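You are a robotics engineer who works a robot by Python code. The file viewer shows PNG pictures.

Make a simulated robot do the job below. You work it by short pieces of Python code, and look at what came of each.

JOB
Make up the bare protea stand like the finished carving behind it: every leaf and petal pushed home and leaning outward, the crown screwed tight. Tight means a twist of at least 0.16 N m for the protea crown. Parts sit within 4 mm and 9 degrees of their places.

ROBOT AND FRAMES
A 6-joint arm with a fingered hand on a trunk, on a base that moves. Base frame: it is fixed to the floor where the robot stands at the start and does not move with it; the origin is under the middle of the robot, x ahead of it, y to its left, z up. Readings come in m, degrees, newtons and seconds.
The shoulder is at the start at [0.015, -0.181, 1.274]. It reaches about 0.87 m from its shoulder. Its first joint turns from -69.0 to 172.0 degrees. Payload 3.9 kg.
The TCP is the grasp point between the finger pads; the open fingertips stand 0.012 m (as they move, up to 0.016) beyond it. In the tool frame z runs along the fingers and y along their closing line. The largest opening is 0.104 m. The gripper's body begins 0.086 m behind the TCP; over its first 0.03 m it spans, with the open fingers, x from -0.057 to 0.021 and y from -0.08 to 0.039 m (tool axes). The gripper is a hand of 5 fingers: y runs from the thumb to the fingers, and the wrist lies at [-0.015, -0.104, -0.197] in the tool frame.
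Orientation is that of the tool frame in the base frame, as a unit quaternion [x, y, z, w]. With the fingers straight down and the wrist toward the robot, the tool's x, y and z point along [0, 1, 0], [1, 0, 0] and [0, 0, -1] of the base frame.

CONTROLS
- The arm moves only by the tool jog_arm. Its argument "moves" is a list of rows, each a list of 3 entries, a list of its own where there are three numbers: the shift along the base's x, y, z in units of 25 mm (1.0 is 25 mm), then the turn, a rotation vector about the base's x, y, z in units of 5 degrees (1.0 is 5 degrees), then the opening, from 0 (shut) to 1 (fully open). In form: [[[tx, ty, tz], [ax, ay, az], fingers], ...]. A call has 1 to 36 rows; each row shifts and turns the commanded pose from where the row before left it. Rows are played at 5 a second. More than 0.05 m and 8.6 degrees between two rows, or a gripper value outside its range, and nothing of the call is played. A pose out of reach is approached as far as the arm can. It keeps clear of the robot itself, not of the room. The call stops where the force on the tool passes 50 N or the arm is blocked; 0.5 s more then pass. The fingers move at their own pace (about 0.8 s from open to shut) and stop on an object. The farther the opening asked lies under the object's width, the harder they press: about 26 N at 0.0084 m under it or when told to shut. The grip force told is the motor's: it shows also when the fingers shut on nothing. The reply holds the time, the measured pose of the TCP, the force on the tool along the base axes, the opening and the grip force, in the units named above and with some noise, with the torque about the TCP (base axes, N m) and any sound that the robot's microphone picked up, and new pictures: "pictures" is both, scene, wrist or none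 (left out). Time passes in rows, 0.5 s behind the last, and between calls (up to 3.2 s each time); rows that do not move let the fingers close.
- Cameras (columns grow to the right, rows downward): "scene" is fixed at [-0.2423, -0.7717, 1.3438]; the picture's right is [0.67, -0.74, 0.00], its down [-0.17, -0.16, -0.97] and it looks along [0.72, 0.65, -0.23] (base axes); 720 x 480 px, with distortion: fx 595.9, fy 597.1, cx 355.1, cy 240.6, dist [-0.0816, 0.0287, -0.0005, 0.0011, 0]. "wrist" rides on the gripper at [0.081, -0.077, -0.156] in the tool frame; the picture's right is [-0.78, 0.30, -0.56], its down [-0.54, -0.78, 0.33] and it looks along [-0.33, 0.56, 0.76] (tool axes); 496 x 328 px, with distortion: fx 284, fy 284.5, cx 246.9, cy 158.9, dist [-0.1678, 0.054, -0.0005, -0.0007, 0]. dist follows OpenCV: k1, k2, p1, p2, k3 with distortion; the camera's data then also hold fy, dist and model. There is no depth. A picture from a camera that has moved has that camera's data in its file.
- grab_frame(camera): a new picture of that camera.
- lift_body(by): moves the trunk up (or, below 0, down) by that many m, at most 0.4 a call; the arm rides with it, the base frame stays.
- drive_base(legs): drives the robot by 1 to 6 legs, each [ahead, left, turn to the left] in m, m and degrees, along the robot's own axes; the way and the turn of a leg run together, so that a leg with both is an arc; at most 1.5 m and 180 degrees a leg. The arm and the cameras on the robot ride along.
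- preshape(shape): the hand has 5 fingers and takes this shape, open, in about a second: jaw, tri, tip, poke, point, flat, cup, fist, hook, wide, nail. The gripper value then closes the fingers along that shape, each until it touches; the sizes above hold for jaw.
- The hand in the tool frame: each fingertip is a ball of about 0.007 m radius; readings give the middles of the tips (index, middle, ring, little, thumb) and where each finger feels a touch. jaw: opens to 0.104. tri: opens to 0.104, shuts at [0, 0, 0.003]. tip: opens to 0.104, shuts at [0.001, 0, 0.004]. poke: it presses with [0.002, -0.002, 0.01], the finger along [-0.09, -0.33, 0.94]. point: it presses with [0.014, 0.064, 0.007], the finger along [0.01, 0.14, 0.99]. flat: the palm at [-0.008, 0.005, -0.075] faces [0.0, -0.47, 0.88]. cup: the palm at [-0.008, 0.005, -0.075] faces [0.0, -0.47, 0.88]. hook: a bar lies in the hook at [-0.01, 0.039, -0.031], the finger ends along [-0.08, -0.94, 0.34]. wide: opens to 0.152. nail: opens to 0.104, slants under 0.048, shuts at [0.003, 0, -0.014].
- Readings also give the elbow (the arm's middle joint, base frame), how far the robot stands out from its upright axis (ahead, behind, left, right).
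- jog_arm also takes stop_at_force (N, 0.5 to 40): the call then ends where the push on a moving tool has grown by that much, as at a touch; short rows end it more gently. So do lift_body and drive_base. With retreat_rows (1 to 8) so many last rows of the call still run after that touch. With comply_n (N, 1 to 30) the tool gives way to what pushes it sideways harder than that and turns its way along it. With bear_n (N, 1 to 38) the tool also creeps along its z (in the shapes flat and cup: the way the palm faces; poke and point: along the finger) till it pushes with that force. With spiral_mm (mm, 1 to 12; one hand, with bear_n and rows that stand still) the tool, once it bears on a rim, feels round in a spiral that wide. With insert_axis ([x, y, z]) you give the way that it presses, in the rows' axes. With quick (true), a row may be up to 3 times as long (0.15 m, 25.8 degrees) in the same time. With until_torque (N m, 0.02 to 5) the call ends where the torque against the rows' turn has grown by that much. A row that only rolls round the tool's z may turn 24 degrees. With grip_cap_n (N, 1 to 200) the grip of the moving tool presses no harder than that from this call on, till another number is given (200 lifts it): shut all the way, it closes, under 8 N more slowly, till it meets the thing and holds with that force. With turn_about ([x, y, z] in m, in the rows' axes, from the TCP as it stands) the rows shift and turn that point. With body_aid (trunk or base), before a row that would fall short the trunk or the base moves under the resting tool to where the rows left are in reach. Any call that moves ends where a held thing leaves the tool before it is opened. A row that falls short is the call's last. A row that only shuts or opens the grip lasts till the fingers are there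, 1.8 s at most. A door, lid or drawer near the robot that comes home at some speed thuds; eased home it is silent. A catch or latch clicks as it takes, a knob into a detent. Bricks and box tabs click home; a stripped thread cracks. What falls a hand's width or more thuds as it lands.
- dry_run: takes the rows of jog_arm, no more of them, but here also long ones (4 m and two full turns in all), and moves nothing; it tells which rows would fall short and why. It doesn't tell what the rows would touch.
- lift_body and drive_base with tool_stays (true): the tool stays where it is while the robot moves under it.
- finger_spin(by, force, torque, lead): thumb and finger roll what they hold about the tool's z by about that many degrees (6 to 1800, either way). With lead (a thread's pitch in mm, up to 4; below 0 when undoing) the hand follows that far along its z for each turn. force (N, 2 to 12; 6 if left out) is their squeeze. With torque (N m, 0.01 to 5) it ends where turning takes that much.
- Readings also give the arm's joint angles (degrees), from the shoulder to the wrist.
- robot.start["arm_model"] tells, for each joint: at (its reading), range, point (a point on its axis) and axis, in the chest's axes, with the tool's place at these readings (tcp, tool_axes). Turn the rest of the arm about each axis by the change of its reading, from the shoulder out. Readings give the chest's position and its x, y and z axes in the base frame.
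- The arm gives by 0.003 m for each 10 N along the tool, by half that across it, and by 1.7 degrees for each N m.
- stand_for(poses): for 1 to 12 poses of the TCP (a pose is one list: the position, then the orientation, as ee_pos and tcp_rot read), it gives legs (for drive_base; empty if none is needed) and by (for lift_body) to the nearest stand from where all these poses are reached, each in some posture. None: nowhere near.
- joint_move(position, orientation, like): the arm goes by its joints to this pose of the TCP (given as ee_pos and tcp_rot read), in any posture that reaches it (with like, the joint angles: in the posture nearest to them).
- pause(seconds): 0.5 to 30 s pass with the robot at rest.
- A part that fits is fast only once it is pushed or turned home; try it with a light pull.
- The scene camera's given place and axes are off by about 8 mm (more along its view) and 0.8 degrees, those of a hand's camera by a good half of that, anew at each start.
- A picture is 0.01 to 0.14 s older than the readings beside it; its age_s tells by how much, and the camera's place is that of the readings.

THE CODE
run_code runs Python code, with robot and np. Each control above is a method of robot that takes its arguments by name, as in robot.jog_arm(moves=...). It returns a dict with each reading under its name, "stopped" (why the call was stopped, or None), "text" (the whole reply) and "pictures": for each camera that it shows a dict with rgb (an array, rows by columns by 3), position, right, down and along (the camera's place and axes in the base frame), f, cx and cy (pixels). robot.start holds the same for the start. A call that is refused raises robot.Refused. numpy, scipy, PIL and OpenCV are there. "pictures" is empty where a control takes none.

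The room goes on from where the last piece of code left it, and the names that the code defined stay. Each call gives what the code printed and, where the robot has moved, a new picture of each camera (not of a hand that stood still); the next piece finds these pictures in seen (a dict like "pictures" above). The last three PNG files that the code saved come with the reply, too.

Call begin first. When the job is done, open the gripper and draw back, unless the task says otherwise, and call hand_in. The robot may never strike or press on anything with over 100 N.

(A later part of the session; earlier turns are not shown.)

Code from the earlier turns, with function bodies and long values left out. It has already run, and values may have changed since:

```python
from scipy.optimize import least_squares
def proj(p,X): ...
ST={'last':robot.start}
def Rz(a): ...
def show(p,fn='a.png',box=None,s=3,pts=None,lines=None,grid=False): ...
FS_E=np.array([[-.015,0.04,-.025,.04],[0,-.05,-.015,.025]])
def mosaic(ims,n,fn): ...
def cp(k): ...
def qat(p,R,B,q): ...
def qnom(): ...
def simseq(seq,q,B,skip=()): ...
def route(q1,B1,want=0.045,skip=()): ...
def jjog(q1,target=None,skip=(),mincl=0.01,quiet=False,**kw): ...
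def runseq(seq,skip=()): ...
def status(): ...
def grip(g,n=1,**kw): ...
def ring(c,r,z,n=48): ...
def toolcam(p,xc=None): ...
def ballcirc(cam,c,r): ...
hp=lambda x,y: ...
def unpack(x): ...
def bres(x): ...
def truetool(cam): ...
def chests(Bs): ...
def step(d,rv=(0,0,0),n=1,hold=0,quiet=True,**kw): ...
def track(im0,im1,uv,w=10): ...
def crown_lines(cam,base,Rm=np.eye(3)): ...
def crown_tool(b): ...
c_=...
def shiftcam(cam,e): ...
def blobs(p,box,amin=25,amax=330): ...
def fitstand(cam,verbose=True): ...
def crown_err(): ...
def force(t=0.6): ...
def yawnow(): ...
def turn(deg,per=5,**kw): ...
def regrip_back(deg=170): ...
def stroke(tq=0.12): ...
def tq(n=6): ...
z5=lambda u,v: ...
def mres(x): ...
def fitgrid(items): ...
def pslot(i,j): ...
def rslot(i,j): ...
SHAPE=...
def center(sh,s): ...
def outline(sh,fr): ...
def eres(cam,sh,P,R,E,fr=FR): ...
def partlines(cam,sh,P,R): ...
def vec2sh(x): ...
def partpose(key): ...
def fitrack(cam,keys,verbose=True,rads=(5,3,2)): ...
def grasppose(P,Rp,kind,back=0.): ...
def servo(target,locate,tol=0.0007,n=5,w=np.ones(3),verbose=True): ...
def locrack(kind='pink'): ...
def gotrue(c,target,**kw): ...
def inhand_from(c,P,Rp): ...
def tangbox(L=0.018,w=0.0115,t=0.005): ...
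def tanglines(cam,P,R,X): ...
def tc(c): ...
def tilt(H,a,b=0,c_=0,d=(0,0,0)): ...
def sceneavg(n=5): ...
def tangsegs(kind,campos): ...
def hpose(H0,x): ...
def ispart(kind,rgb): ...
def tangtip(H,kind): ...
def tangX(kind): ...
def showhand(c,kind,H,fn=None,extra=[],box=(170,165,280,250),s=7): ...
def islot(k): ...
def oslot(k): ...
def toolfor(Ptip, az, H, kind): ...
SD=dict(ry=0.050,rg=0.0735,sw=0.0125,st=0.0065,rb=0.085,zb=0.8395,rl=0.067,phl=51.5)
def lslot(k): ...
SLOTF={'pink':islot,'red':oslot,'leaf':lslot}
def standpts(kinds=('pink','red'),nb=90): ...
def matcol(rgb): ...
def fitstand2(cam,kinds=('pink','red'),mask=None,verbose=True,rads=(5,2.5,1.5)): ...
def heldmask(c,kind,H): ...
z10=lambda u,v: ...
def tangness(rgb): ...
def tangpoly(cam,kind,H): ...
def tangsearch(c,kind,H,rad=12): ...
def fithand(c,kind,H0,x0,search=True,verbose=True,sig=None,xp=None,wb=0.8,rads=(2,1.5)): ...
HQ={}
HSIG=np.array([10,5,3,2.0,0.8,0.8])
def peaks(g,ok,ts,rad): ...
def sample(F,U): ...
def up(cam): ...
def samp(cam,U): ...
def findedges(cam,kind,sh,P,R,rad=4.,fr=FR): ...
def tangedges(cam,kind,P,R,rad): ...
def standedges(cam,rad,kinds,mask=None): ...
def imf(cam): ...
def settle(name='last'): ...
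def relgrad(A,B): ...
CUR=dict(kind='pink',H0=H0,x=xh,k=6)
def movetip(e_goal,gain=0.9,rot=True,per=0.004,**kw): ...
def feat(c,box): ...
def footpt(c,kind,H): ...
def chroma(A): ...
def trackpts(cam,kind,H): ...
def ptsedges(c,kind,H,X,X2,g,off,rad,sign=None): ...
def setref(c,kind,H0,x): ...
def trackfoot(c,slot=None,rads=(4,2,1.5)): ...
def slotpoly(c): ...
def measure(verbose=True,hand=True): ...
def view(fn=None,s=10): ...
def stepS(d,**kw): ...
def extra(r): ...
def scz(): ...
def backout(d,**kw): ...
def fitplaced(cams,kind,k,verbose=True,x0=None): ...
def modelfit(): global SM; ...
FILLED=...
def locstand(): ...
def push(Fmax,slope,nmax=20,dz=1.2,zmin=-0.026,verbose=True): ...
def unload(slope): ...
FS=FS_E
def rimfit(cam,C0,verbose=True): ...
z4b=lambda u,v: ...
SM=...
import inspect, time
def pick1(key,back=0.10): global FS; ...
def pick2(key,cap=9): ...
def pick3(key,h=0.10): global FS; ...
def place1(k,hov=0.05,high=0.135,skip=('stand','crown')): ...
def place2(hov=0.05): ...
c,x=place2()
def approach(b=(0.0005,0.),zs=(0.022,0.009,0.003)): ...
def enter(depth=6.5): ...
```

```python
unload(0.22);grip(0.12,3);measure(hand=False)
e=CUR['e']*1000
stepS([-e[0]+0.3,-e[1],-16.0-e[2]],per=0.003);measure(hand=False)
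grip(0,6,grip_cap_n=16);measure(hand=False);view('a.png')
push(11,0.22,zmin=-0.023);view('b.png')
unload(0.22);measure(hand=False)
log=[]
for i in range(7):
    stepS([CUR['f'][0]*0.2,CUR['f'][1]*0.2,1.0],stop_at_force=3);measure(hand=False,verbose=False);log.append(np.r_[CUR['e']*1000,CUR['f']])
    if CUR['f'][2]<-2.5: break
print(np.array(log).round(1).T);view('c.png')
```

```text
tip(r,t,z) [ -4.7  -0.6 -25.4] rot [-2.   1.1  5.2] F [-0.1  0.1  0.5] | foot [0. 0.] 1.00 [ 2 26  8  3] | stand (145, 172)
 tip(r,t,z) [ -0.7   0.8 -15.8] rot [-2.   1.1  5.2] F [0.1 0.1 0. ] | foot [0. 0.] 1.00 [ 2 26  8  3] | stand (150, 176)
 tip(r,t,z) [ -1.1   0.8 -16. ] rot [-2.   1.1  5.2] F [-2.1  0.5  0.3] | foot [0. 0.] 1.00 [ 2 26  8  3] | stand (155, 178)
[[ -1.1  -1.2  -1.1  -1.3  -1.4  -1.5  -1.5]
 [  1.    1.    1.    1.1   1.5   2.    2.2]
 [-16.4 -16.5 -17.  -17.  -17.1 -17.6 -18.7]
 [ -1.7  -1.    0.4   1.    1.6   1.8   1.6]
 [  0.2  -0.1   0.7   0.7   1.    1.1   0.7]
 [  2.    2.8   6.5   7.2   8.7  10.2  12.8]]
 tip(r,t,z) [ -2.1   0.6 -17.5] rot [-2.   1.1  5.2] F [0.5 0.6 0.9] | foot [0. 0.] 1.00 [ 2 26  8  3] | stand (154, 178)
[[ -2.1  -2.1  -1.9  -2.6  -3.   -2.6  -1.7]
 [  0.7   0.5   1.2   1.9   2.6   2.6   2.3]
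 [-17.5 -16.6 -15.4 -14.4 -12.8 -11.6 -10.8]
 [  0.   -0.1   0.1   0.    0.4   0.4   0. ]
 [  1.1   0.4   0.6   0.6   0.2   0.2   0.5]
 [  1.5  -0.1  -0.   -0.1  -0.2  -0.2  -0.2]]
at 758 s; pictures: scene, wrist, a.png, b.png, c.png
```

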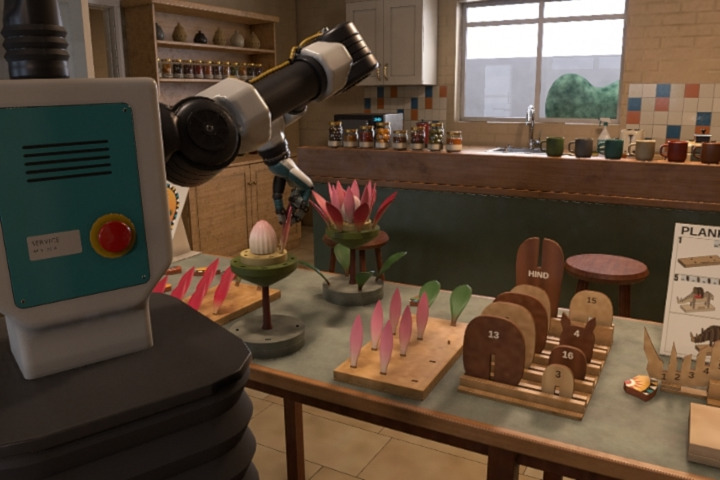

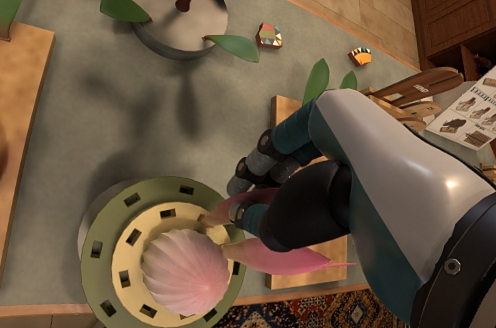

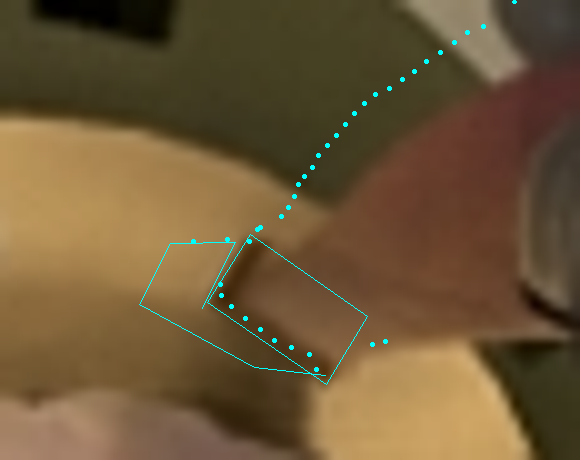

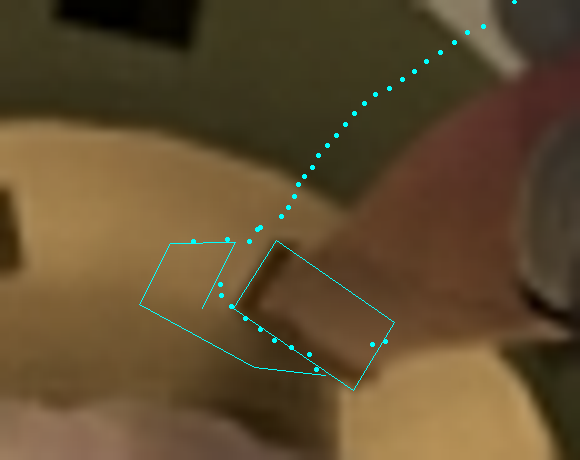

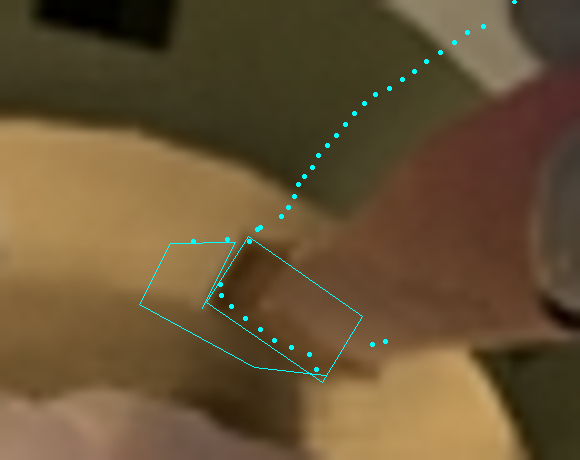

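```python
grip(0,4,grip_cap_n=200);measure(hand=False);print(ST['last']['grasp_force'])
push(19,0.22,nmax=26,dz=1.4,zmin=-0.0245);view('a.png')
unload(0.22);measure(hand=False);view('b.png')
log=[]
for i in range(5):
    stepS([CUR['f'][0]*0.2,CUR['f'][1]*0.2,1.0],stop_at_force=3);measure(hand=False,verbose=False);log.append(np.r_[CUR['e']*1000,CUR['f']])
    if CUR['f'][2]<-2.5: break
print(np.array(log).round(1).T);view('c.png')
```

```text
tip(r,t,z) [ -2.4   2.1 -10.9] rot [-2.1  1.2  5.2] F [ 0.3  0.1 -0.1] | foot [0. 0.] 1.00 [ 2 26  8  3] | stand (158, 185)
18.1
[[ -2.1  -2.3  -2.5  -3.1  -2.8  -3.4  -3.9  -5.3  -5.6  -6.2  -7.2  -7.9  -8.1  -8.6  -8.9]
 [  2.    1.7   2.7   3.8   4.    4.3   5.3   5.5   6.3  11.8  10.2   9.    9.5   9.5   9.7]
 [-11.7 -12.4 -13.  -13.2 -13.8 -14.2 -15.9 -18.7 -19.1 -20.8 -21.1 -22.1 -22.1 -24.  -24.9]
 [  0.    0.9  -0.1   0.3   0.5   1.1   0.5  -0.2   0.4   1.   -0.4   0.8   0.9   2.    2.9]
 [  1.5   2.3  -0.    2.7   2.7   2.4   1.7   2.6   2.3   4.8   7.1   3.8   3.2   1.    0.9]
 [  0.2   4.5   7.1   8.5  10.7  12.7  11.6   9.   13.1  13.5  12.4  16.2  16.7  18.   17.8]]
 tip(r,t,z) [ -9.3   8.8 -23. ] rot [-2.3  1.1  6.5] F [-0.4  1.6  0.6] | foot [0. 0.] 1.00 [ 2 26  8  3] | stand (141, 156)
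[[ -9.5  -9.4]
 [  8.6   8.5]
 [-22.3 -22.1]
 [  0.5   0.1]
 [  0.1   0. ]
 [ -2.   -2.6]]
at 791 s; pictures: scene, wrist, a.png, b.png, c.png
```

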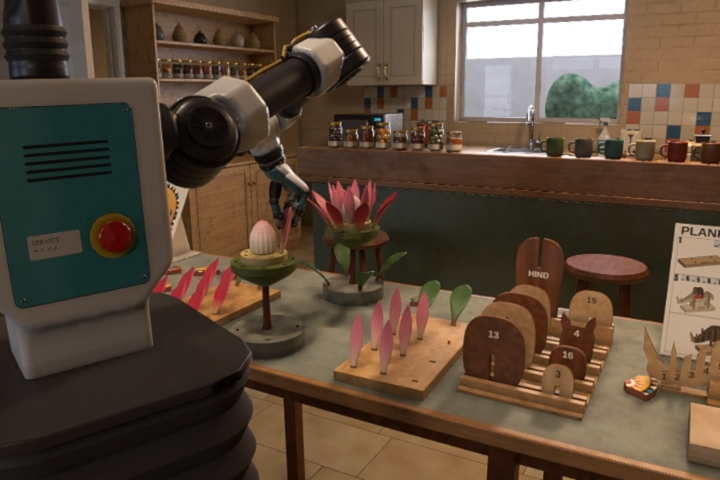

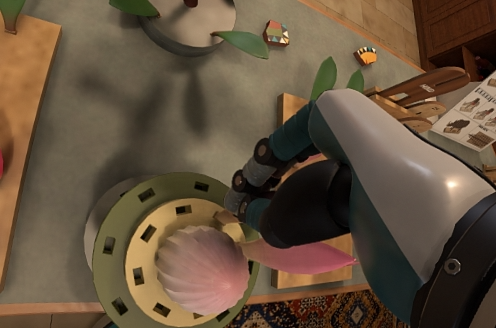

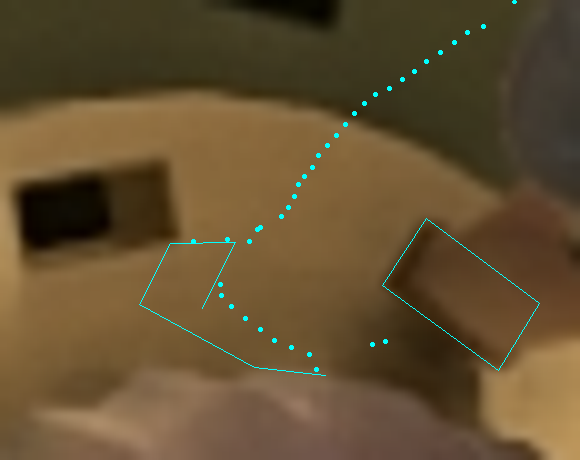

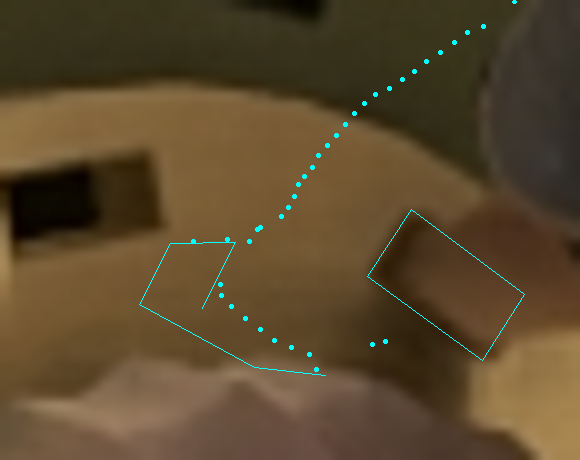

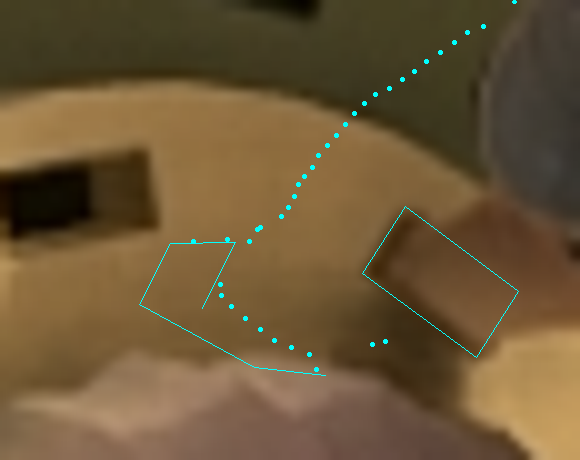

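```python
print(ST['last']['text'])
grip(0.07,3,grip_cap_n=9);measure(hand=False)
stepS([3,-2,3],per=0.002,stop_at_force=3);grip(0.14,2);measure(hand=False)
e=CUR['e']*1000
stepS([-e[0]-0.3,-e[1],-16.0-e[2]],per=0.003,stop_at_force=3);measure(hand=False);view('a.png')
show(CUR['c'],'b.png',(120,150,320,320),5)
```

```text
time_s: 791.5
ee_pos: [0.6022, 0.225, 1.0713]
tcp_rot: [0.765, 0.634, -0.076, -0.083]
ft_force: [0.3, -0.1, -2.6]
mean force: [0.1, 0.02, -2.6]
torque: [0.02, -0.1, 0.05]
finger_gap: 0.0
grasp_force: 25.8
shape: tri
fingertips: [[0.0074, -0.0063, -0.0002], [-0.0073, 0.0092, 0.0056], [-0.0252, -0.0046, -0.0662], [-0.0367, -0.0049, -0.0703], [-0.0017, -0.0046, 0.0018]]
touch: [-, [-0.0085, 0.0048, 0.005], -, -, [-0.0006, -0.0014, 0.0009]]
joint angles: [-24.7, 116.8, 0.0, 83.7, -86.1, 67.5, -85.4]
elbow: [0.514, -0.0626, 1.4101]
trunk travel left (down, up): [-0.39, 0.068]
robot x, y, heading: [0.0185, -0.0863, 80.5]
stands out: [0.44, 0.309, 0.287, 0.58]
chest position: [0.0044, -0.0986, 1.2898]
chest axes: [[0.1702, 0.9851, -0.0234], [-0.9854, 0.17, -0.0118], [-0.0076, 0.0251, 0.9997]]
 tip(r,t,z) [ -9.4   8.3 -21.1] rot [-2.4  1.2  6.3] F [0.2 0.3 0.1] | foot [0. 0.] 1.00 [ 2 26  8  3] | stand (142, 160)
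 tip(r,t,z) [ -6.8   6.8 -18. ] rot [-2.4  1.3  6.3] F [0.1 0.1 0.1] | foot [0. 0.] 1.00 [ 2 26  8  3] | stand (150, 166)
 tip(r,t,z) [  0.5   0.2 -15.8] rot [-2.5  1.1  6.3] F [-0.   0.  -0.1] | foot [0. 0.] 1.00 [ 2 26  8  3] | stand (147, 174)
at 798 s; pictures: scene, wrist, a.png, b.png
```

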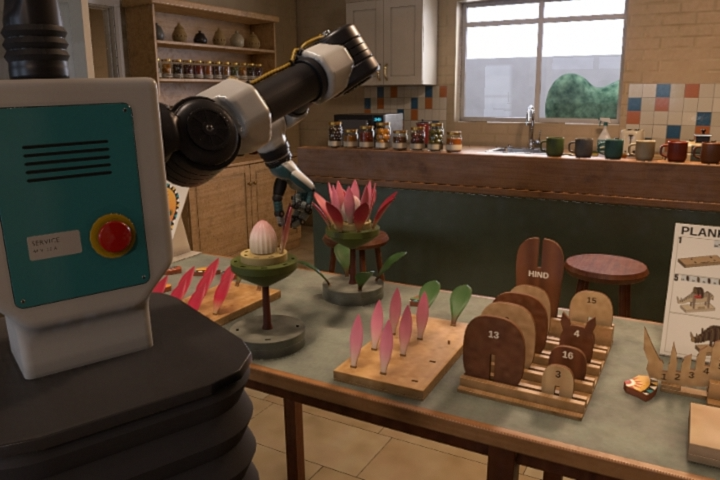

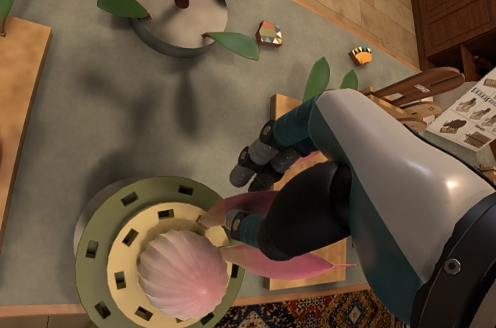

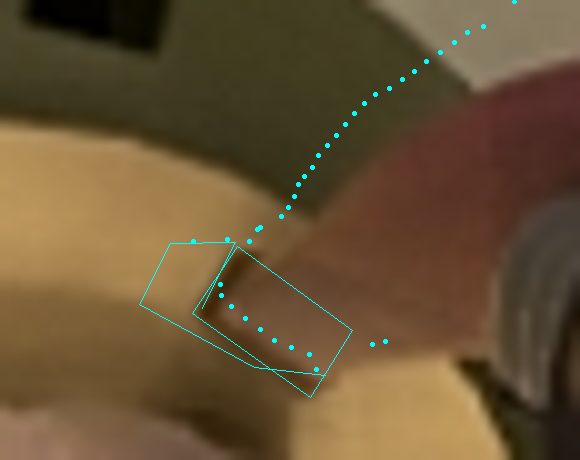

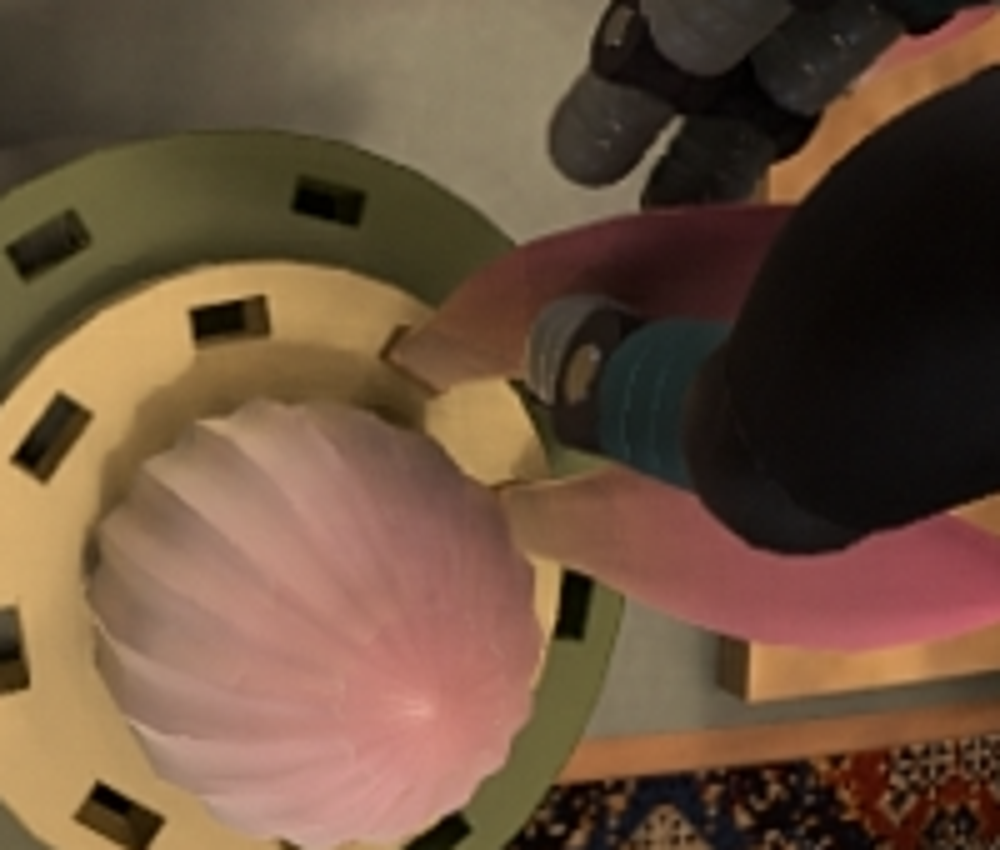

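```python
grip(0,6,grip_cap_n=9);measure(hand=False)
for i in range(3):
    f=CUR['f']
    if np.abs(f).max()<0.4: break
    stepS(np.clip(f*0.25,-.6,.6));measure(hand=False)
ims=[view()]
log=[]
for i in range(7):
    stepS([CUR['f'][0]*0.25,CUR['f'][1]*0.25,0.9],stop_at_force=3);measure(hand=False,verbose=False);log.append(np.r_[CUR['e']*1000,CUR['f']]);ims.append(view())
    if CUR['f'][2]<-3.5: break
print(np.array(log).round(1).T);mosaic(ims[::2]+ims[-1:],3,'a.png');print(ST['last']['torque'],ST['last']['fingertips'])
```

```text
tip(r,t,z) [ -0.1   0.2 -15.9] rot [-2.5  1.1  6.3] F [-2.5  0.4 -0.3] | foot [0. 0.] 1.00 [ 2 26  8  3] | stand (150, 175)
 tip(r,t,z) [ -0.3   0.3 -16. ] rot [-2.5  1.2  6.3] F [-2.   0.4  0.1] | foot [0. 0.] 1.00 [ 2 26  8  3] | stand (148, 177)
 tip(r,t,z) [ -0.4   0.4 -16. ] rot [-2.4  1.2  6.3] F [-1.5  0.4  0.2] | foot [0. 0.] 1.00 [ 2 26  8  3] | stand (148, 178)
 tip(r,t,z) [ -1.    0.9 -15.9] rot [-2.4  1.3  6.2] F [-0.2 -0.1  0.4] | foot [0. 0.] 1.00 [ 2 26  8  3] | stand (146, 178)
[[ -0.5  -0.6  -0.8  -0.8  -1.1  -1.5  -1.3]
 [  0.4   0.2   0.3   0.3   0.2  -0.4   0.1]
 [-15.5 -13.7 -13.2 -13.3 -11.7 -11.2  -9.7]
 [ -1.6  -0.2  -0.6  -0.5  -0.1  -0.1   0. ]
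 [ -0.4   0.1  -0.    0.3   0.1   0.1   0.2]
 [ -0.2  -0.2  -1.3  -1.9  -0.8  -0.7  -0.5]]
[0.06, -0.01, -0.04] [[0.0091, 0.0046, 0.0047], [-0.0094, 0.0053, 0.0031], [-0.025, -0.0053, -0.0651], [-0.0368, -0.0062, -0.0711], [-0.0001, -0.0103, 0.0027]]
at 810 s; pictures: scene, wrist, a.png
```

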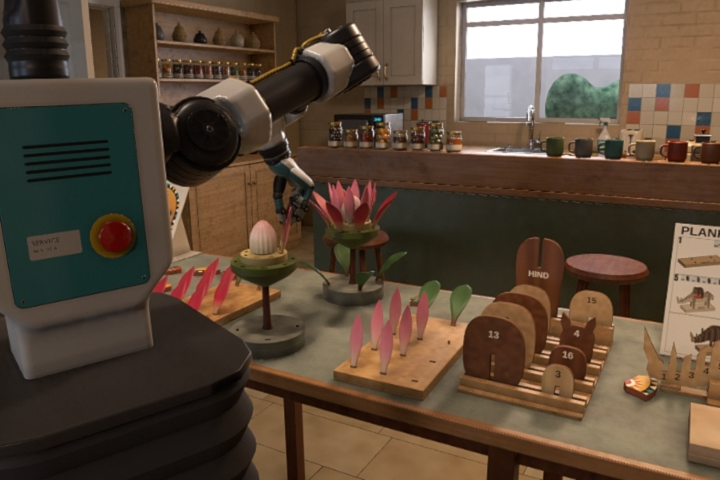

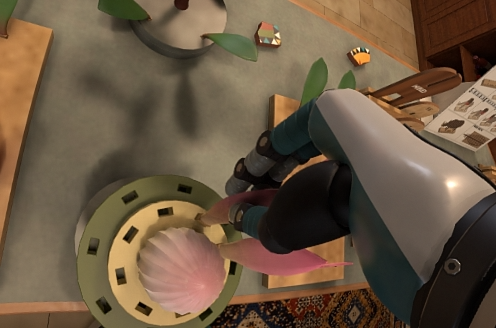

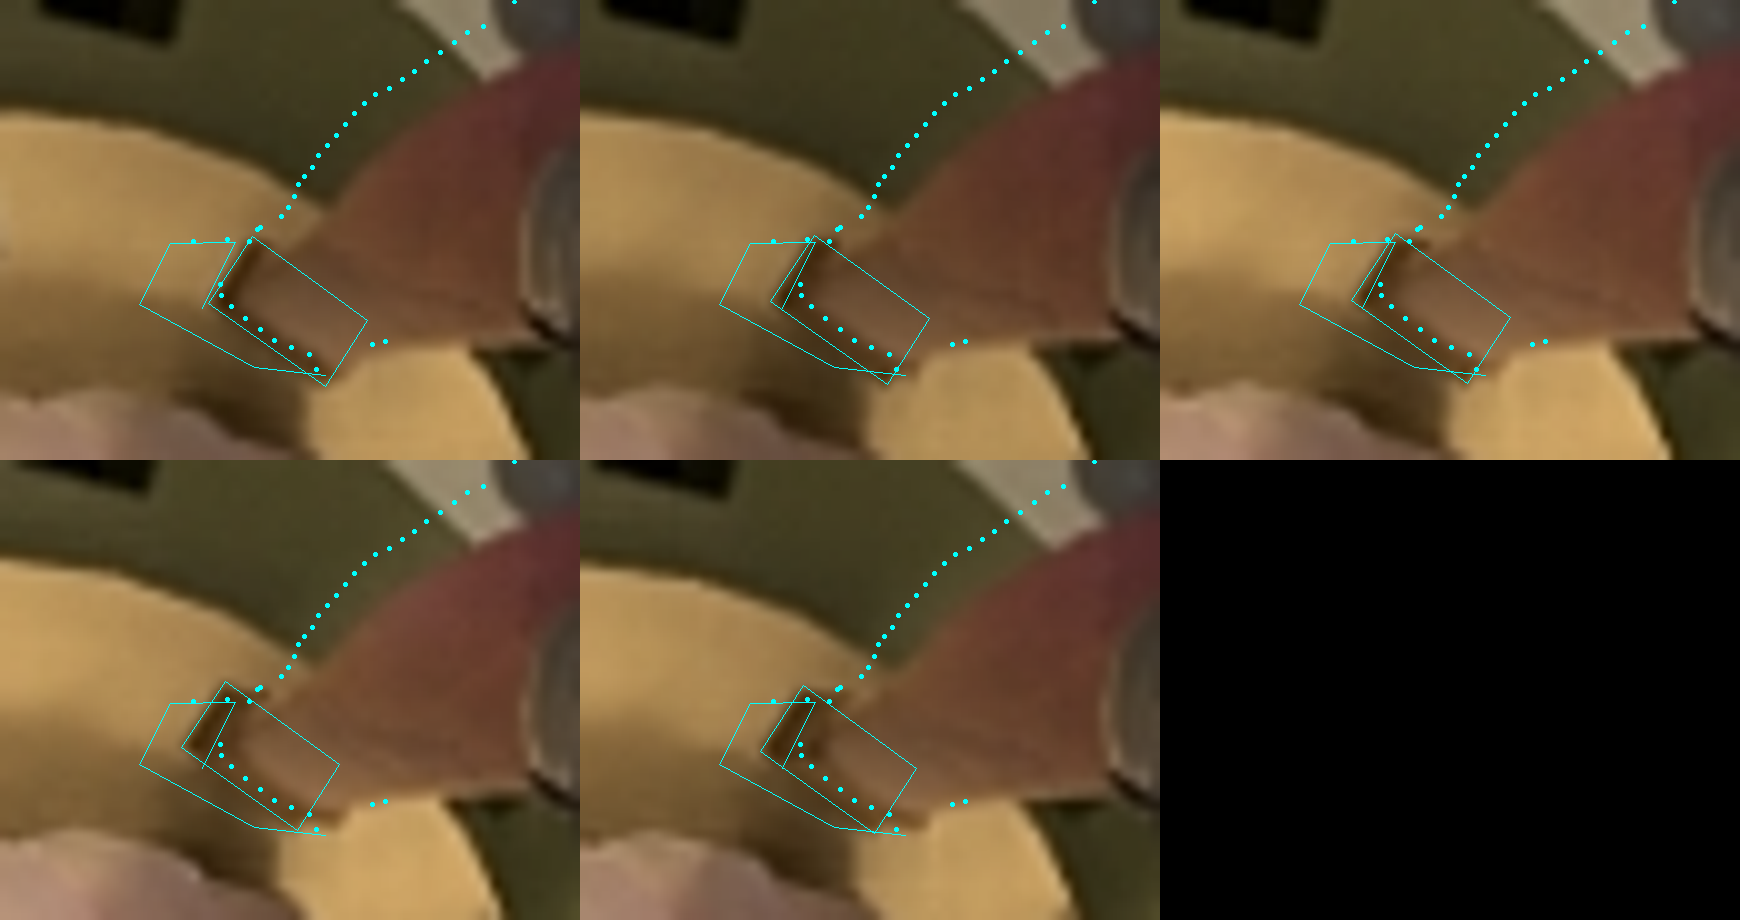

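```python
def release(g=0.2,back=0.075):
    global FS
    kind=CUR['kind'];unload(0);grip(g,3);FS=FS_E;c0=fitstand2(settle(),('leaf',) if kind=='leaf' else('pink','red'),mask=heldmask(CUR['c'],kind,CUR['H']),verbose=False)
    r=backout(back*0.5);assert not r['stopped'];FILLED[(kind,CUR['k'])]=True;c1=locstand();r=backout(back*0.5);assert not r['stopped'];c2=locstand()
    x,ps=fitplaced([c1,c2],kind,CUR['k'],x0=[0,0,3,0,0,0]);S,az=SLOTF[kind](CUR['k']);u=proj(c1,S)
    mosaic([show(c,None,(proj(c,S)[0]-25,proj(c,S)[1]-40,proj(c,S)[0]+75,proj(c,S)[1]+30),8,lines=L) for c,L in((c1,[]),(c1,partlines(c1,SHAPE[kind],*ps)))],2,'c.png');return x
push(5.5,0.22,zmin=-0.019);view('a.png')
release()
```

```text
[[ -1.1  -1.6  -1.4  -1.8  -1.6  -1.   -0.9  -1.2  -1.7]
 [  0.3   0.7   0.8   1.3   1.3   0.2   0.3   0.9   1.2]
 [-10.5 -12.5 -13.2 -14.7 -15.4 -16.3 -16.3 -16.5 -17.9]
 [ -0.1   0.2   0.2  -0.   -0.1  -0.1   0.    0.6   1.6]
 [  0.4   0.2   0.1  -0.4  -0.3   0.2   0.6  -0.    0.2]
 [  0.8   0.2   1.1   1.    0.7   2.3   2.9   4.3   7. ]]
pink 7 offset mm/deg [-1.8  0.5 -1.5  2.1  2.   0.2] [50, 59] med 0.15
at 830 s; pictures: scene, wrist, a.png, c.png
```

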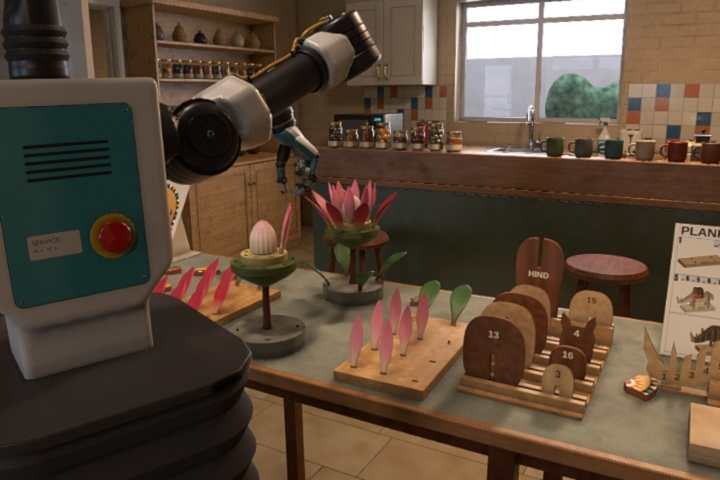

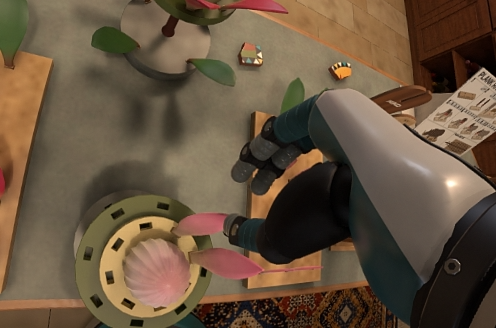

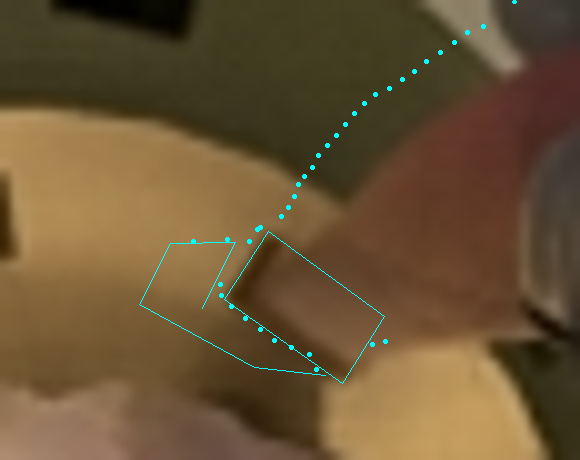

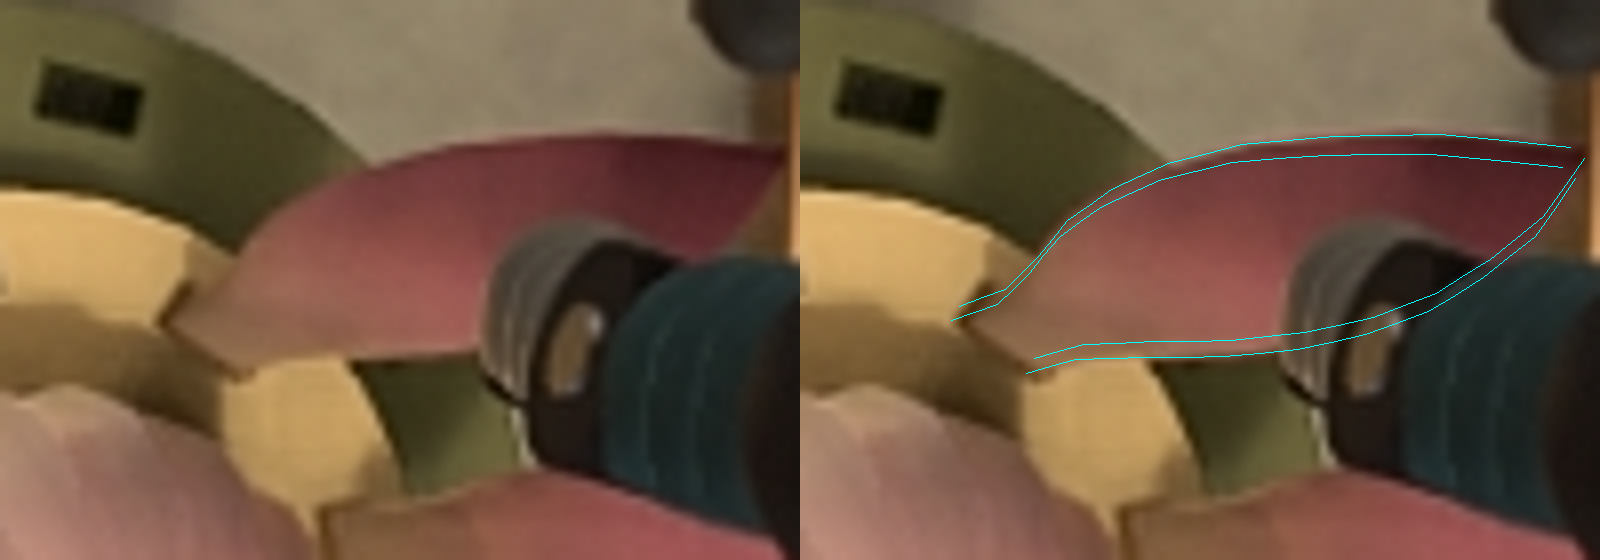

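```python
print(HSIG)
src=inspect.getsource(trackfoot).replace("sg=np.array([4,2.5,1,0.8,.4,.3])","sg=np.array([3,2.5,0.4,0.6,.3,.3])").replace("(y-R['x'])/sg]","np.tile((y-R['x'])/sg/5,25)]").replace("s.fun[:-6]","s.fun[:-150]")
exec(src)
src=inspect.getsource(fithand).replace("o=[(x-xp)/sig*1.5]","o=[np.tile((x-xp)/sig*1.5/5,25)]").replace("s.fun[6+len(E):]","s.fun[150+len(E):]").replace("s.fun[6:6+len(E)]","s.fun[150:150+len(E)]")
exec(src)
HSIG=np.array(HSIG,float);HSIG[2]=0.8
def place2(hov=0.05):
    kind=CUR['kind'];S,az=SLOTF[kind](CUR['k']);c=settle('high');x=fithand(c,kind,CUR['H0'],CUR['x'],wb=2.5);im0=showhand(c,kind,hpose(CUR['H0'],x))
    if HQ['q']>0.5 and HQ['nt']>=10: CUR['x']=x
    c=fitstand2(c,('leaf',) if kind=='leaf' else('pink','red'),mask=heldmask(c,kind,hpose(CUR['H0'],CUR['x'])))
    r=gotrue(c,toolfor(S+[0,0,hov],az,hpose(CUR['H0'],CUR['x']),kind),stop_at_force=2.5);assert not r['stopped']
    c=settle('hov');x=fithand(c,kind,CUR['H0'],CUR['x'],wb=2.5);mosaic([im0,showhand(c,kind,hpose(CUR['H0'],x))],2,'a.png');return c,x
def approach(b=(0.0005,0.),zs=(0.022,0.009,0.003)):
    measure()
    for i,z in enumerate(zs):
        r=movetip([b[0],b[1],z],rot=(i==0),stop_at_force=2.0);measure()
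        if r['stopped']: print('stopped on the way',r['stopped']);return False
    for i in range(3):
        if np.abs(CUR['e'][:2]-b).max()<0.0005: break
        movetip([b[0],b[1],zs[-1]],rot=False,gain=0.7);measure()
    return True
backout(0.04)
key=('pink',0,1);c=pick1(key);c=pick2(key);c=pick3(key);pl=place1(0);c,x=place2()
```

```text
[10.   5.   3.   2.   0.8  0.8]
  sc48 [-20. 125.   0. 107. -98.  45. -96.] [ 0.01 -0.27 59.27  1.14] m22 sv0.071 cl0.074
route clearance 0.054 [('lift', 1.29), ('xy', [0.01, -0.27]), ('turn', 59.27), ('lift', 1.14)]
  left over [-0.0019 -0.0094 -0.0037] 0.2
t842 p [ 0.6056 -0.0856  0.9816] F [0.0, 0.4, -0.2] T [0.0, 0.03, 0.0] gap 0.0211 gf 0.0 J [-11.1, 129.0, 0.0, 99.3, -81.1, 52.5, -113.0] 
rack fit [88, 86, 86, 85, 85, 80] [-0.9  2.3 -0.7] [-0.24  0.06  0.11] rms 0.45
   err mm [-2.  -1.1  3.6] deg [ 0.3 -0.1  0.1]
rack fit [87, 85, 86, 86, 86, 84] [-0.5  1.4 -0.1] [-0.19  0.05  0.13] rms 0.46
   err mm [-0.2  0.4  0.2] deg [ 0.2 -0.2  0.1]
rack fit [87, 85, 85, 86, 84, 83] [-0.5  1.4 -0.2] [-0.19  0.04  0.13] rms 0.44
rack fit [88, 85, 81, 70, 65, 84] [-0.6  1.   0.9] [-0.35 -0.    0.04] rms 0.51
rack fit [84, 64, 75, 59, 9, 71] [0.7 0.1 0.3] [-0.23 -0.02  0.13] rms 0.54
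   err mm [-0.   1.  -0.3] deg [-0.1 -0.1 -0.1]
rack fit [81, 59, 75, 59, 11, 71] [1.  0.2 1.6] [-0.3  -0.07  0.04] rms 0.54
   err mm [-0.2 -0.5  0.3] deg [-0.1 -0.1 -0.1]
rack fit [76, 30, 74, 81, 11, 74] [1.2 0.5 0.9] [-0.34 -0.14  0.01] rms 0.59
gap 0.0002 gf 9.0 F [0.52, 0.13, 0.19]
H0 [-0.4 -5.8 60.2] tip [-0.4 -2.5 78.4]
lift None [-0.7, -0.3, -0.6] []
hand fit [-0.5  1.5 -0.  -0.3 -0.3  0.1] q 0.25 tang 3/3 blade 28/46 tip [ 1.2 -2.3 78.5]
  sc48 [ -27.  120.    0.   82.  -84.   54. -112.] [ 0.08 -0.2  91.83  1.29] m21 sv0.073 cl0.187
route clearance 0.050 [('lift', 1.29), ('xy', [0.08, -0.2]), ('turn', 91.83), ('lift', 1.29)]
  left over [ 0.0098 -0.0044 -0.0021] 0.6
t868 p [0.6025 0.2577 1.2282] F [-0.6, 0.4, 0.5] T [0.0, -0.02, -0.01] gap 0.0002 gf 8.7 J [-17.3, 128.6, 0.0, 72.2, -70.9, 68.0, -126.0] 
hand fit [-1.9  1.5 -0.  -0.8 -0.2  0.1] q 0.69 tang 11/14 blade 31/43 tip [ 0.8 -0.3 78.5]
stand fit [59 56  0 68 84  0] [-3.8 -0.4  0.2] [0.   0.   0.82] med 0.10
hand fit [-0.8  2.4 -0.1 -0.7 -0.2  0.1] q 0.70 tang 14/15 blade 24/45 tip [ 2.  -1.8 78.5]
at 873 s; pictures: scene, wrist, b.png, a.png
```

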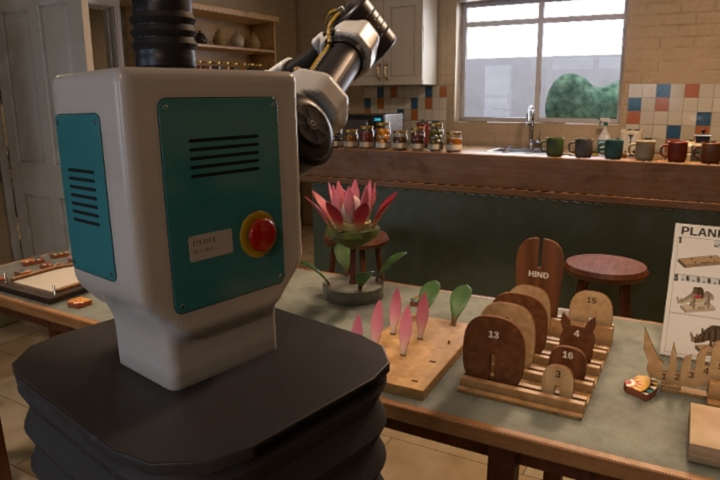

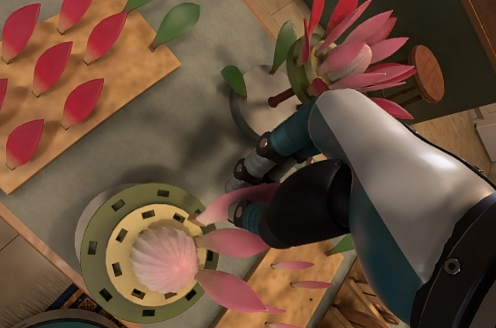

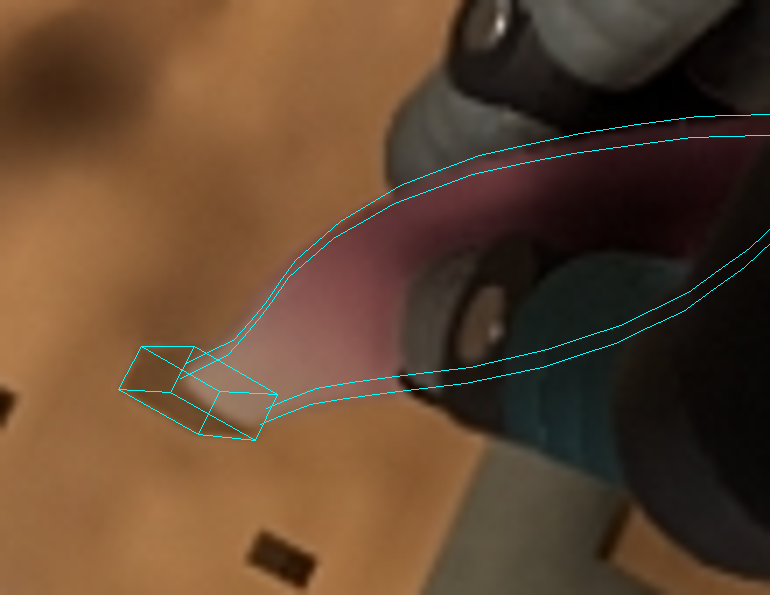

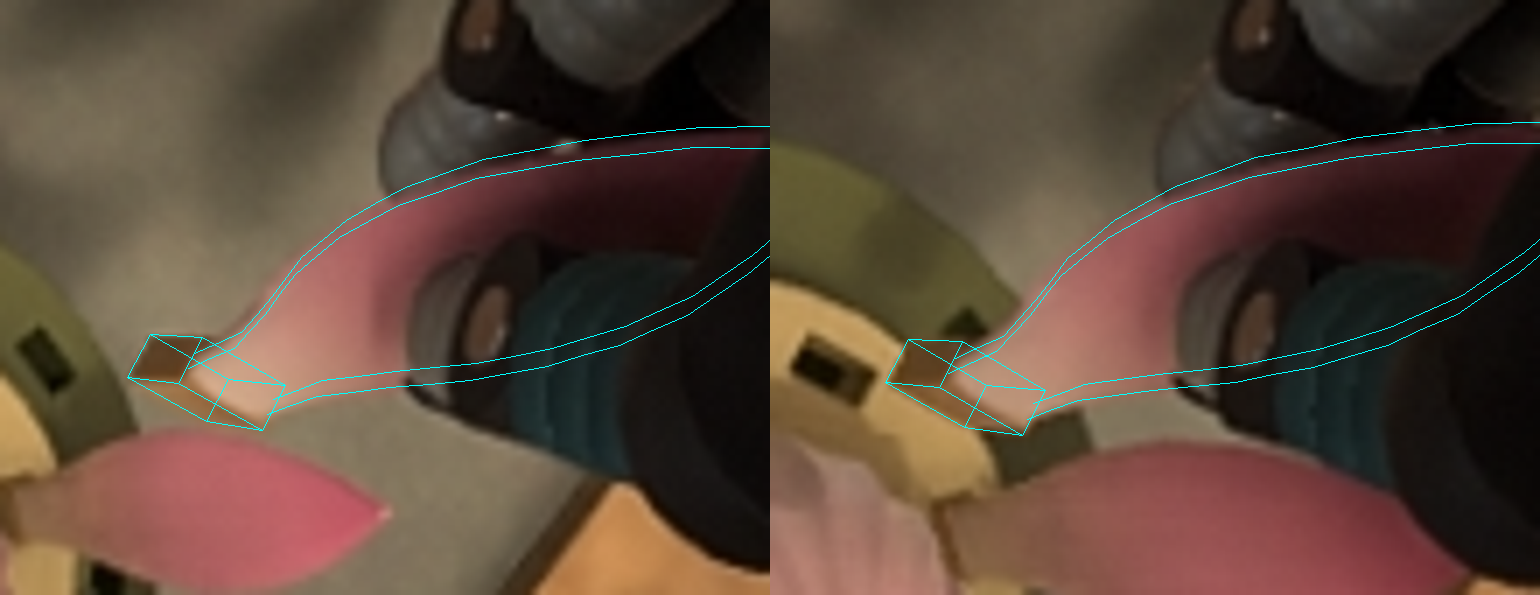

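```python
def restand(cam,mask=None,kinds=('pink','red'),apply=True,wxy=0.5):
    c=fitstand2(cam,kinds,mask=mask,verbose=False);P,E,N,typ,Nn,r_=c['dbg'];w=np.where(typ>=3,0.3,0.5);C=np.r_[SM[:2],0]
    f=lambda y:((proj(cam,(P-C)@Rz(y[3]).as_matrix().T+C+y[:3]/1000)-E)*N).sum(1)/w
    y=least_squares(f,np.zeros(4),loss='soft_l1').x;print('stand shift mm/deg',y.round(2))
    if apply: SM[:2]+=y[:2]/1000*wxy;SM[6]+=y[3];SD['phl']+=y[3]
    return y
m=heldmask(c,'pink',hpose(CUR['H0'],x))
restand(cp('high'),m,apply=False);restand(c,m);print(SM)
fitstand2(c,mask=m)
CUR['x']=x;setref(c,'pink',CUR['H0'],x)
if approach():
    i1=view();ok=enter();print(ok);mosaic([i1,view()],2,'a.png')
```

```text
stand shift mm/deg [ 2.72 -0.13 -0.29 -0.84]
stand shift mm/deg [ 0.79 -1.23 -0.39 -0.88]
[ 0.5504  0.2274  1.0163  0.9993  0.0418  0.0627 28.0898]
stand fit [52 55  0 64 75  0] [-0.5  0.5  0.4] [ 0.02 -0.02  0.  ] med 0.09
  ref points [ 8 30  9 16]
 tip(r,t,z) [-1.   1.7 50.7] rot [ 1.   0.8 -0.1] F [-0.4  0.1 -0.3] | foot [-0.1 -0. ] 0.95 [ 8 29  9 14] | stand (233, 245)
 tip(r,t,z) [-1.4  0.2 22.7] rot [-1.1  1.5 -0. ] F [-0.2  0.  -0.2] | foot [0.2 1.6] 0.75 [ 6 28  7  6] | stand (189, 201)
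 tip(r,t,z) [ 1.5 -0.4  9. ] rot [-1.3  0.6 -0. ] F [-0.2 -0.  -0.2] | foot [0.6 1.1] 0.63 [ 5 23  8  4] | stand (160, 176)
 tip(r,t,z) [0.7 0.2 2.6] rot [-0.9  0.2  0.1] F [ 0.  -0.2 -0.1] | foot [0.5 0.9] 0.52 [ 4 22  6  1] | stand (159, 172)
  enter: None []
 tip(r,t,z) [ 0.3 -0.4 -6.1] rot [-0.9  0.2  0.1] F [0.4 0.1 1. ] | foot [0. 0.] 1.00 [ 4 22  6  1] | stand (145, 162)
True
at 882 s; pictures: scene, wrist, a.png
```

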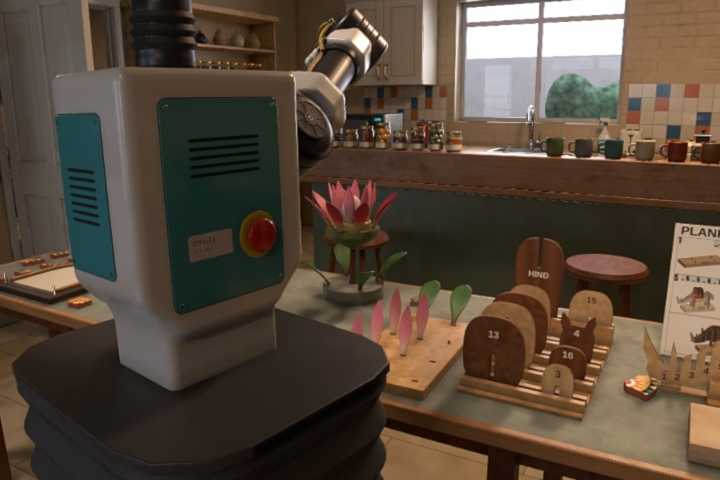

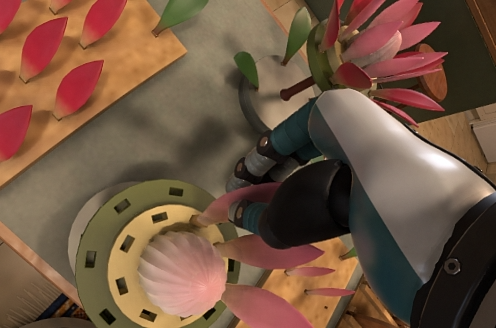

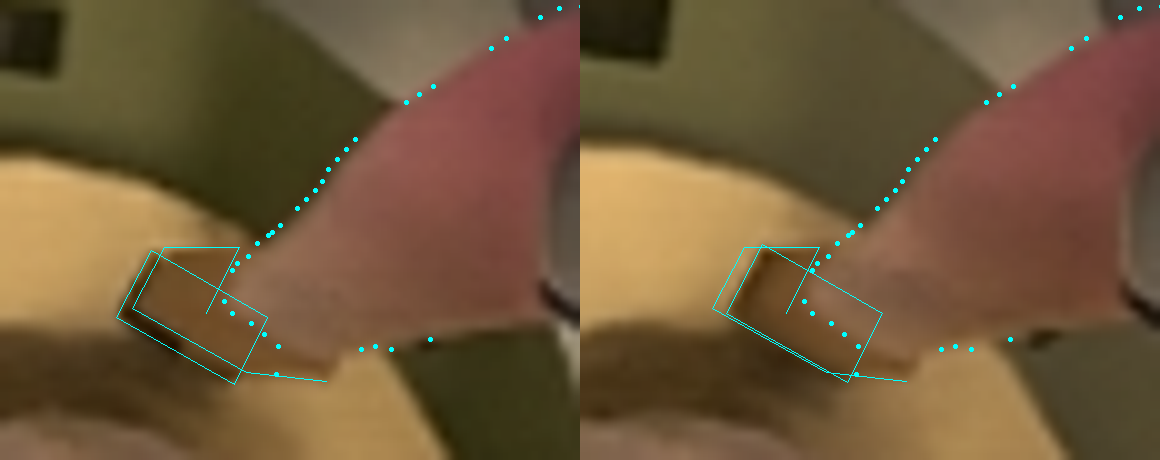

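```python
def seat(slope,Fmax=5.,zok=-0.0150):
    push(Fmax,slope,zmin=-0.0195);f=CUR['f'][2];z=CUR['e'][2];print('  seat F %.1f z %.1f'%(f,z*1000));view('a.png');return f>Fmax-1 and z<zok
if seat(0.22): release()
```

```text
[[  0.5   0.4   0.6   0.2   0.2   0.3   0.2  -0.6  -0.4  -0.3]
 [ -0.6   0.2  -0.   -0.3   0.8   0.7   1.3   0.7   0.5   0.4]
 [ -6.8  -7.6  -9.3 -11.  -11.7 -13.5 -13.9 -15.5 -15.8 -16. ]
 [  0.3  -0.    0.2  -0.7  -0.3  -0.9  -0.8   0.6   0.4   1. ]
 [  0.    0.   -0.1   0.2   0.1  -0.2  -0.5   0.   -0.    0.4]
 [  1.    1.3   0.8   0.9   1.3   0.5   3.1   1.7   3.7   5.3]]
  seat F 5.3 z -16.0
pink 0 offset mm/deg [-1.3  0.6 -3.1  2.9  2.1 -0.7] [54, 68] med 0.25
at 905 s; pictures: scene, wrist, a.png, c.png
```

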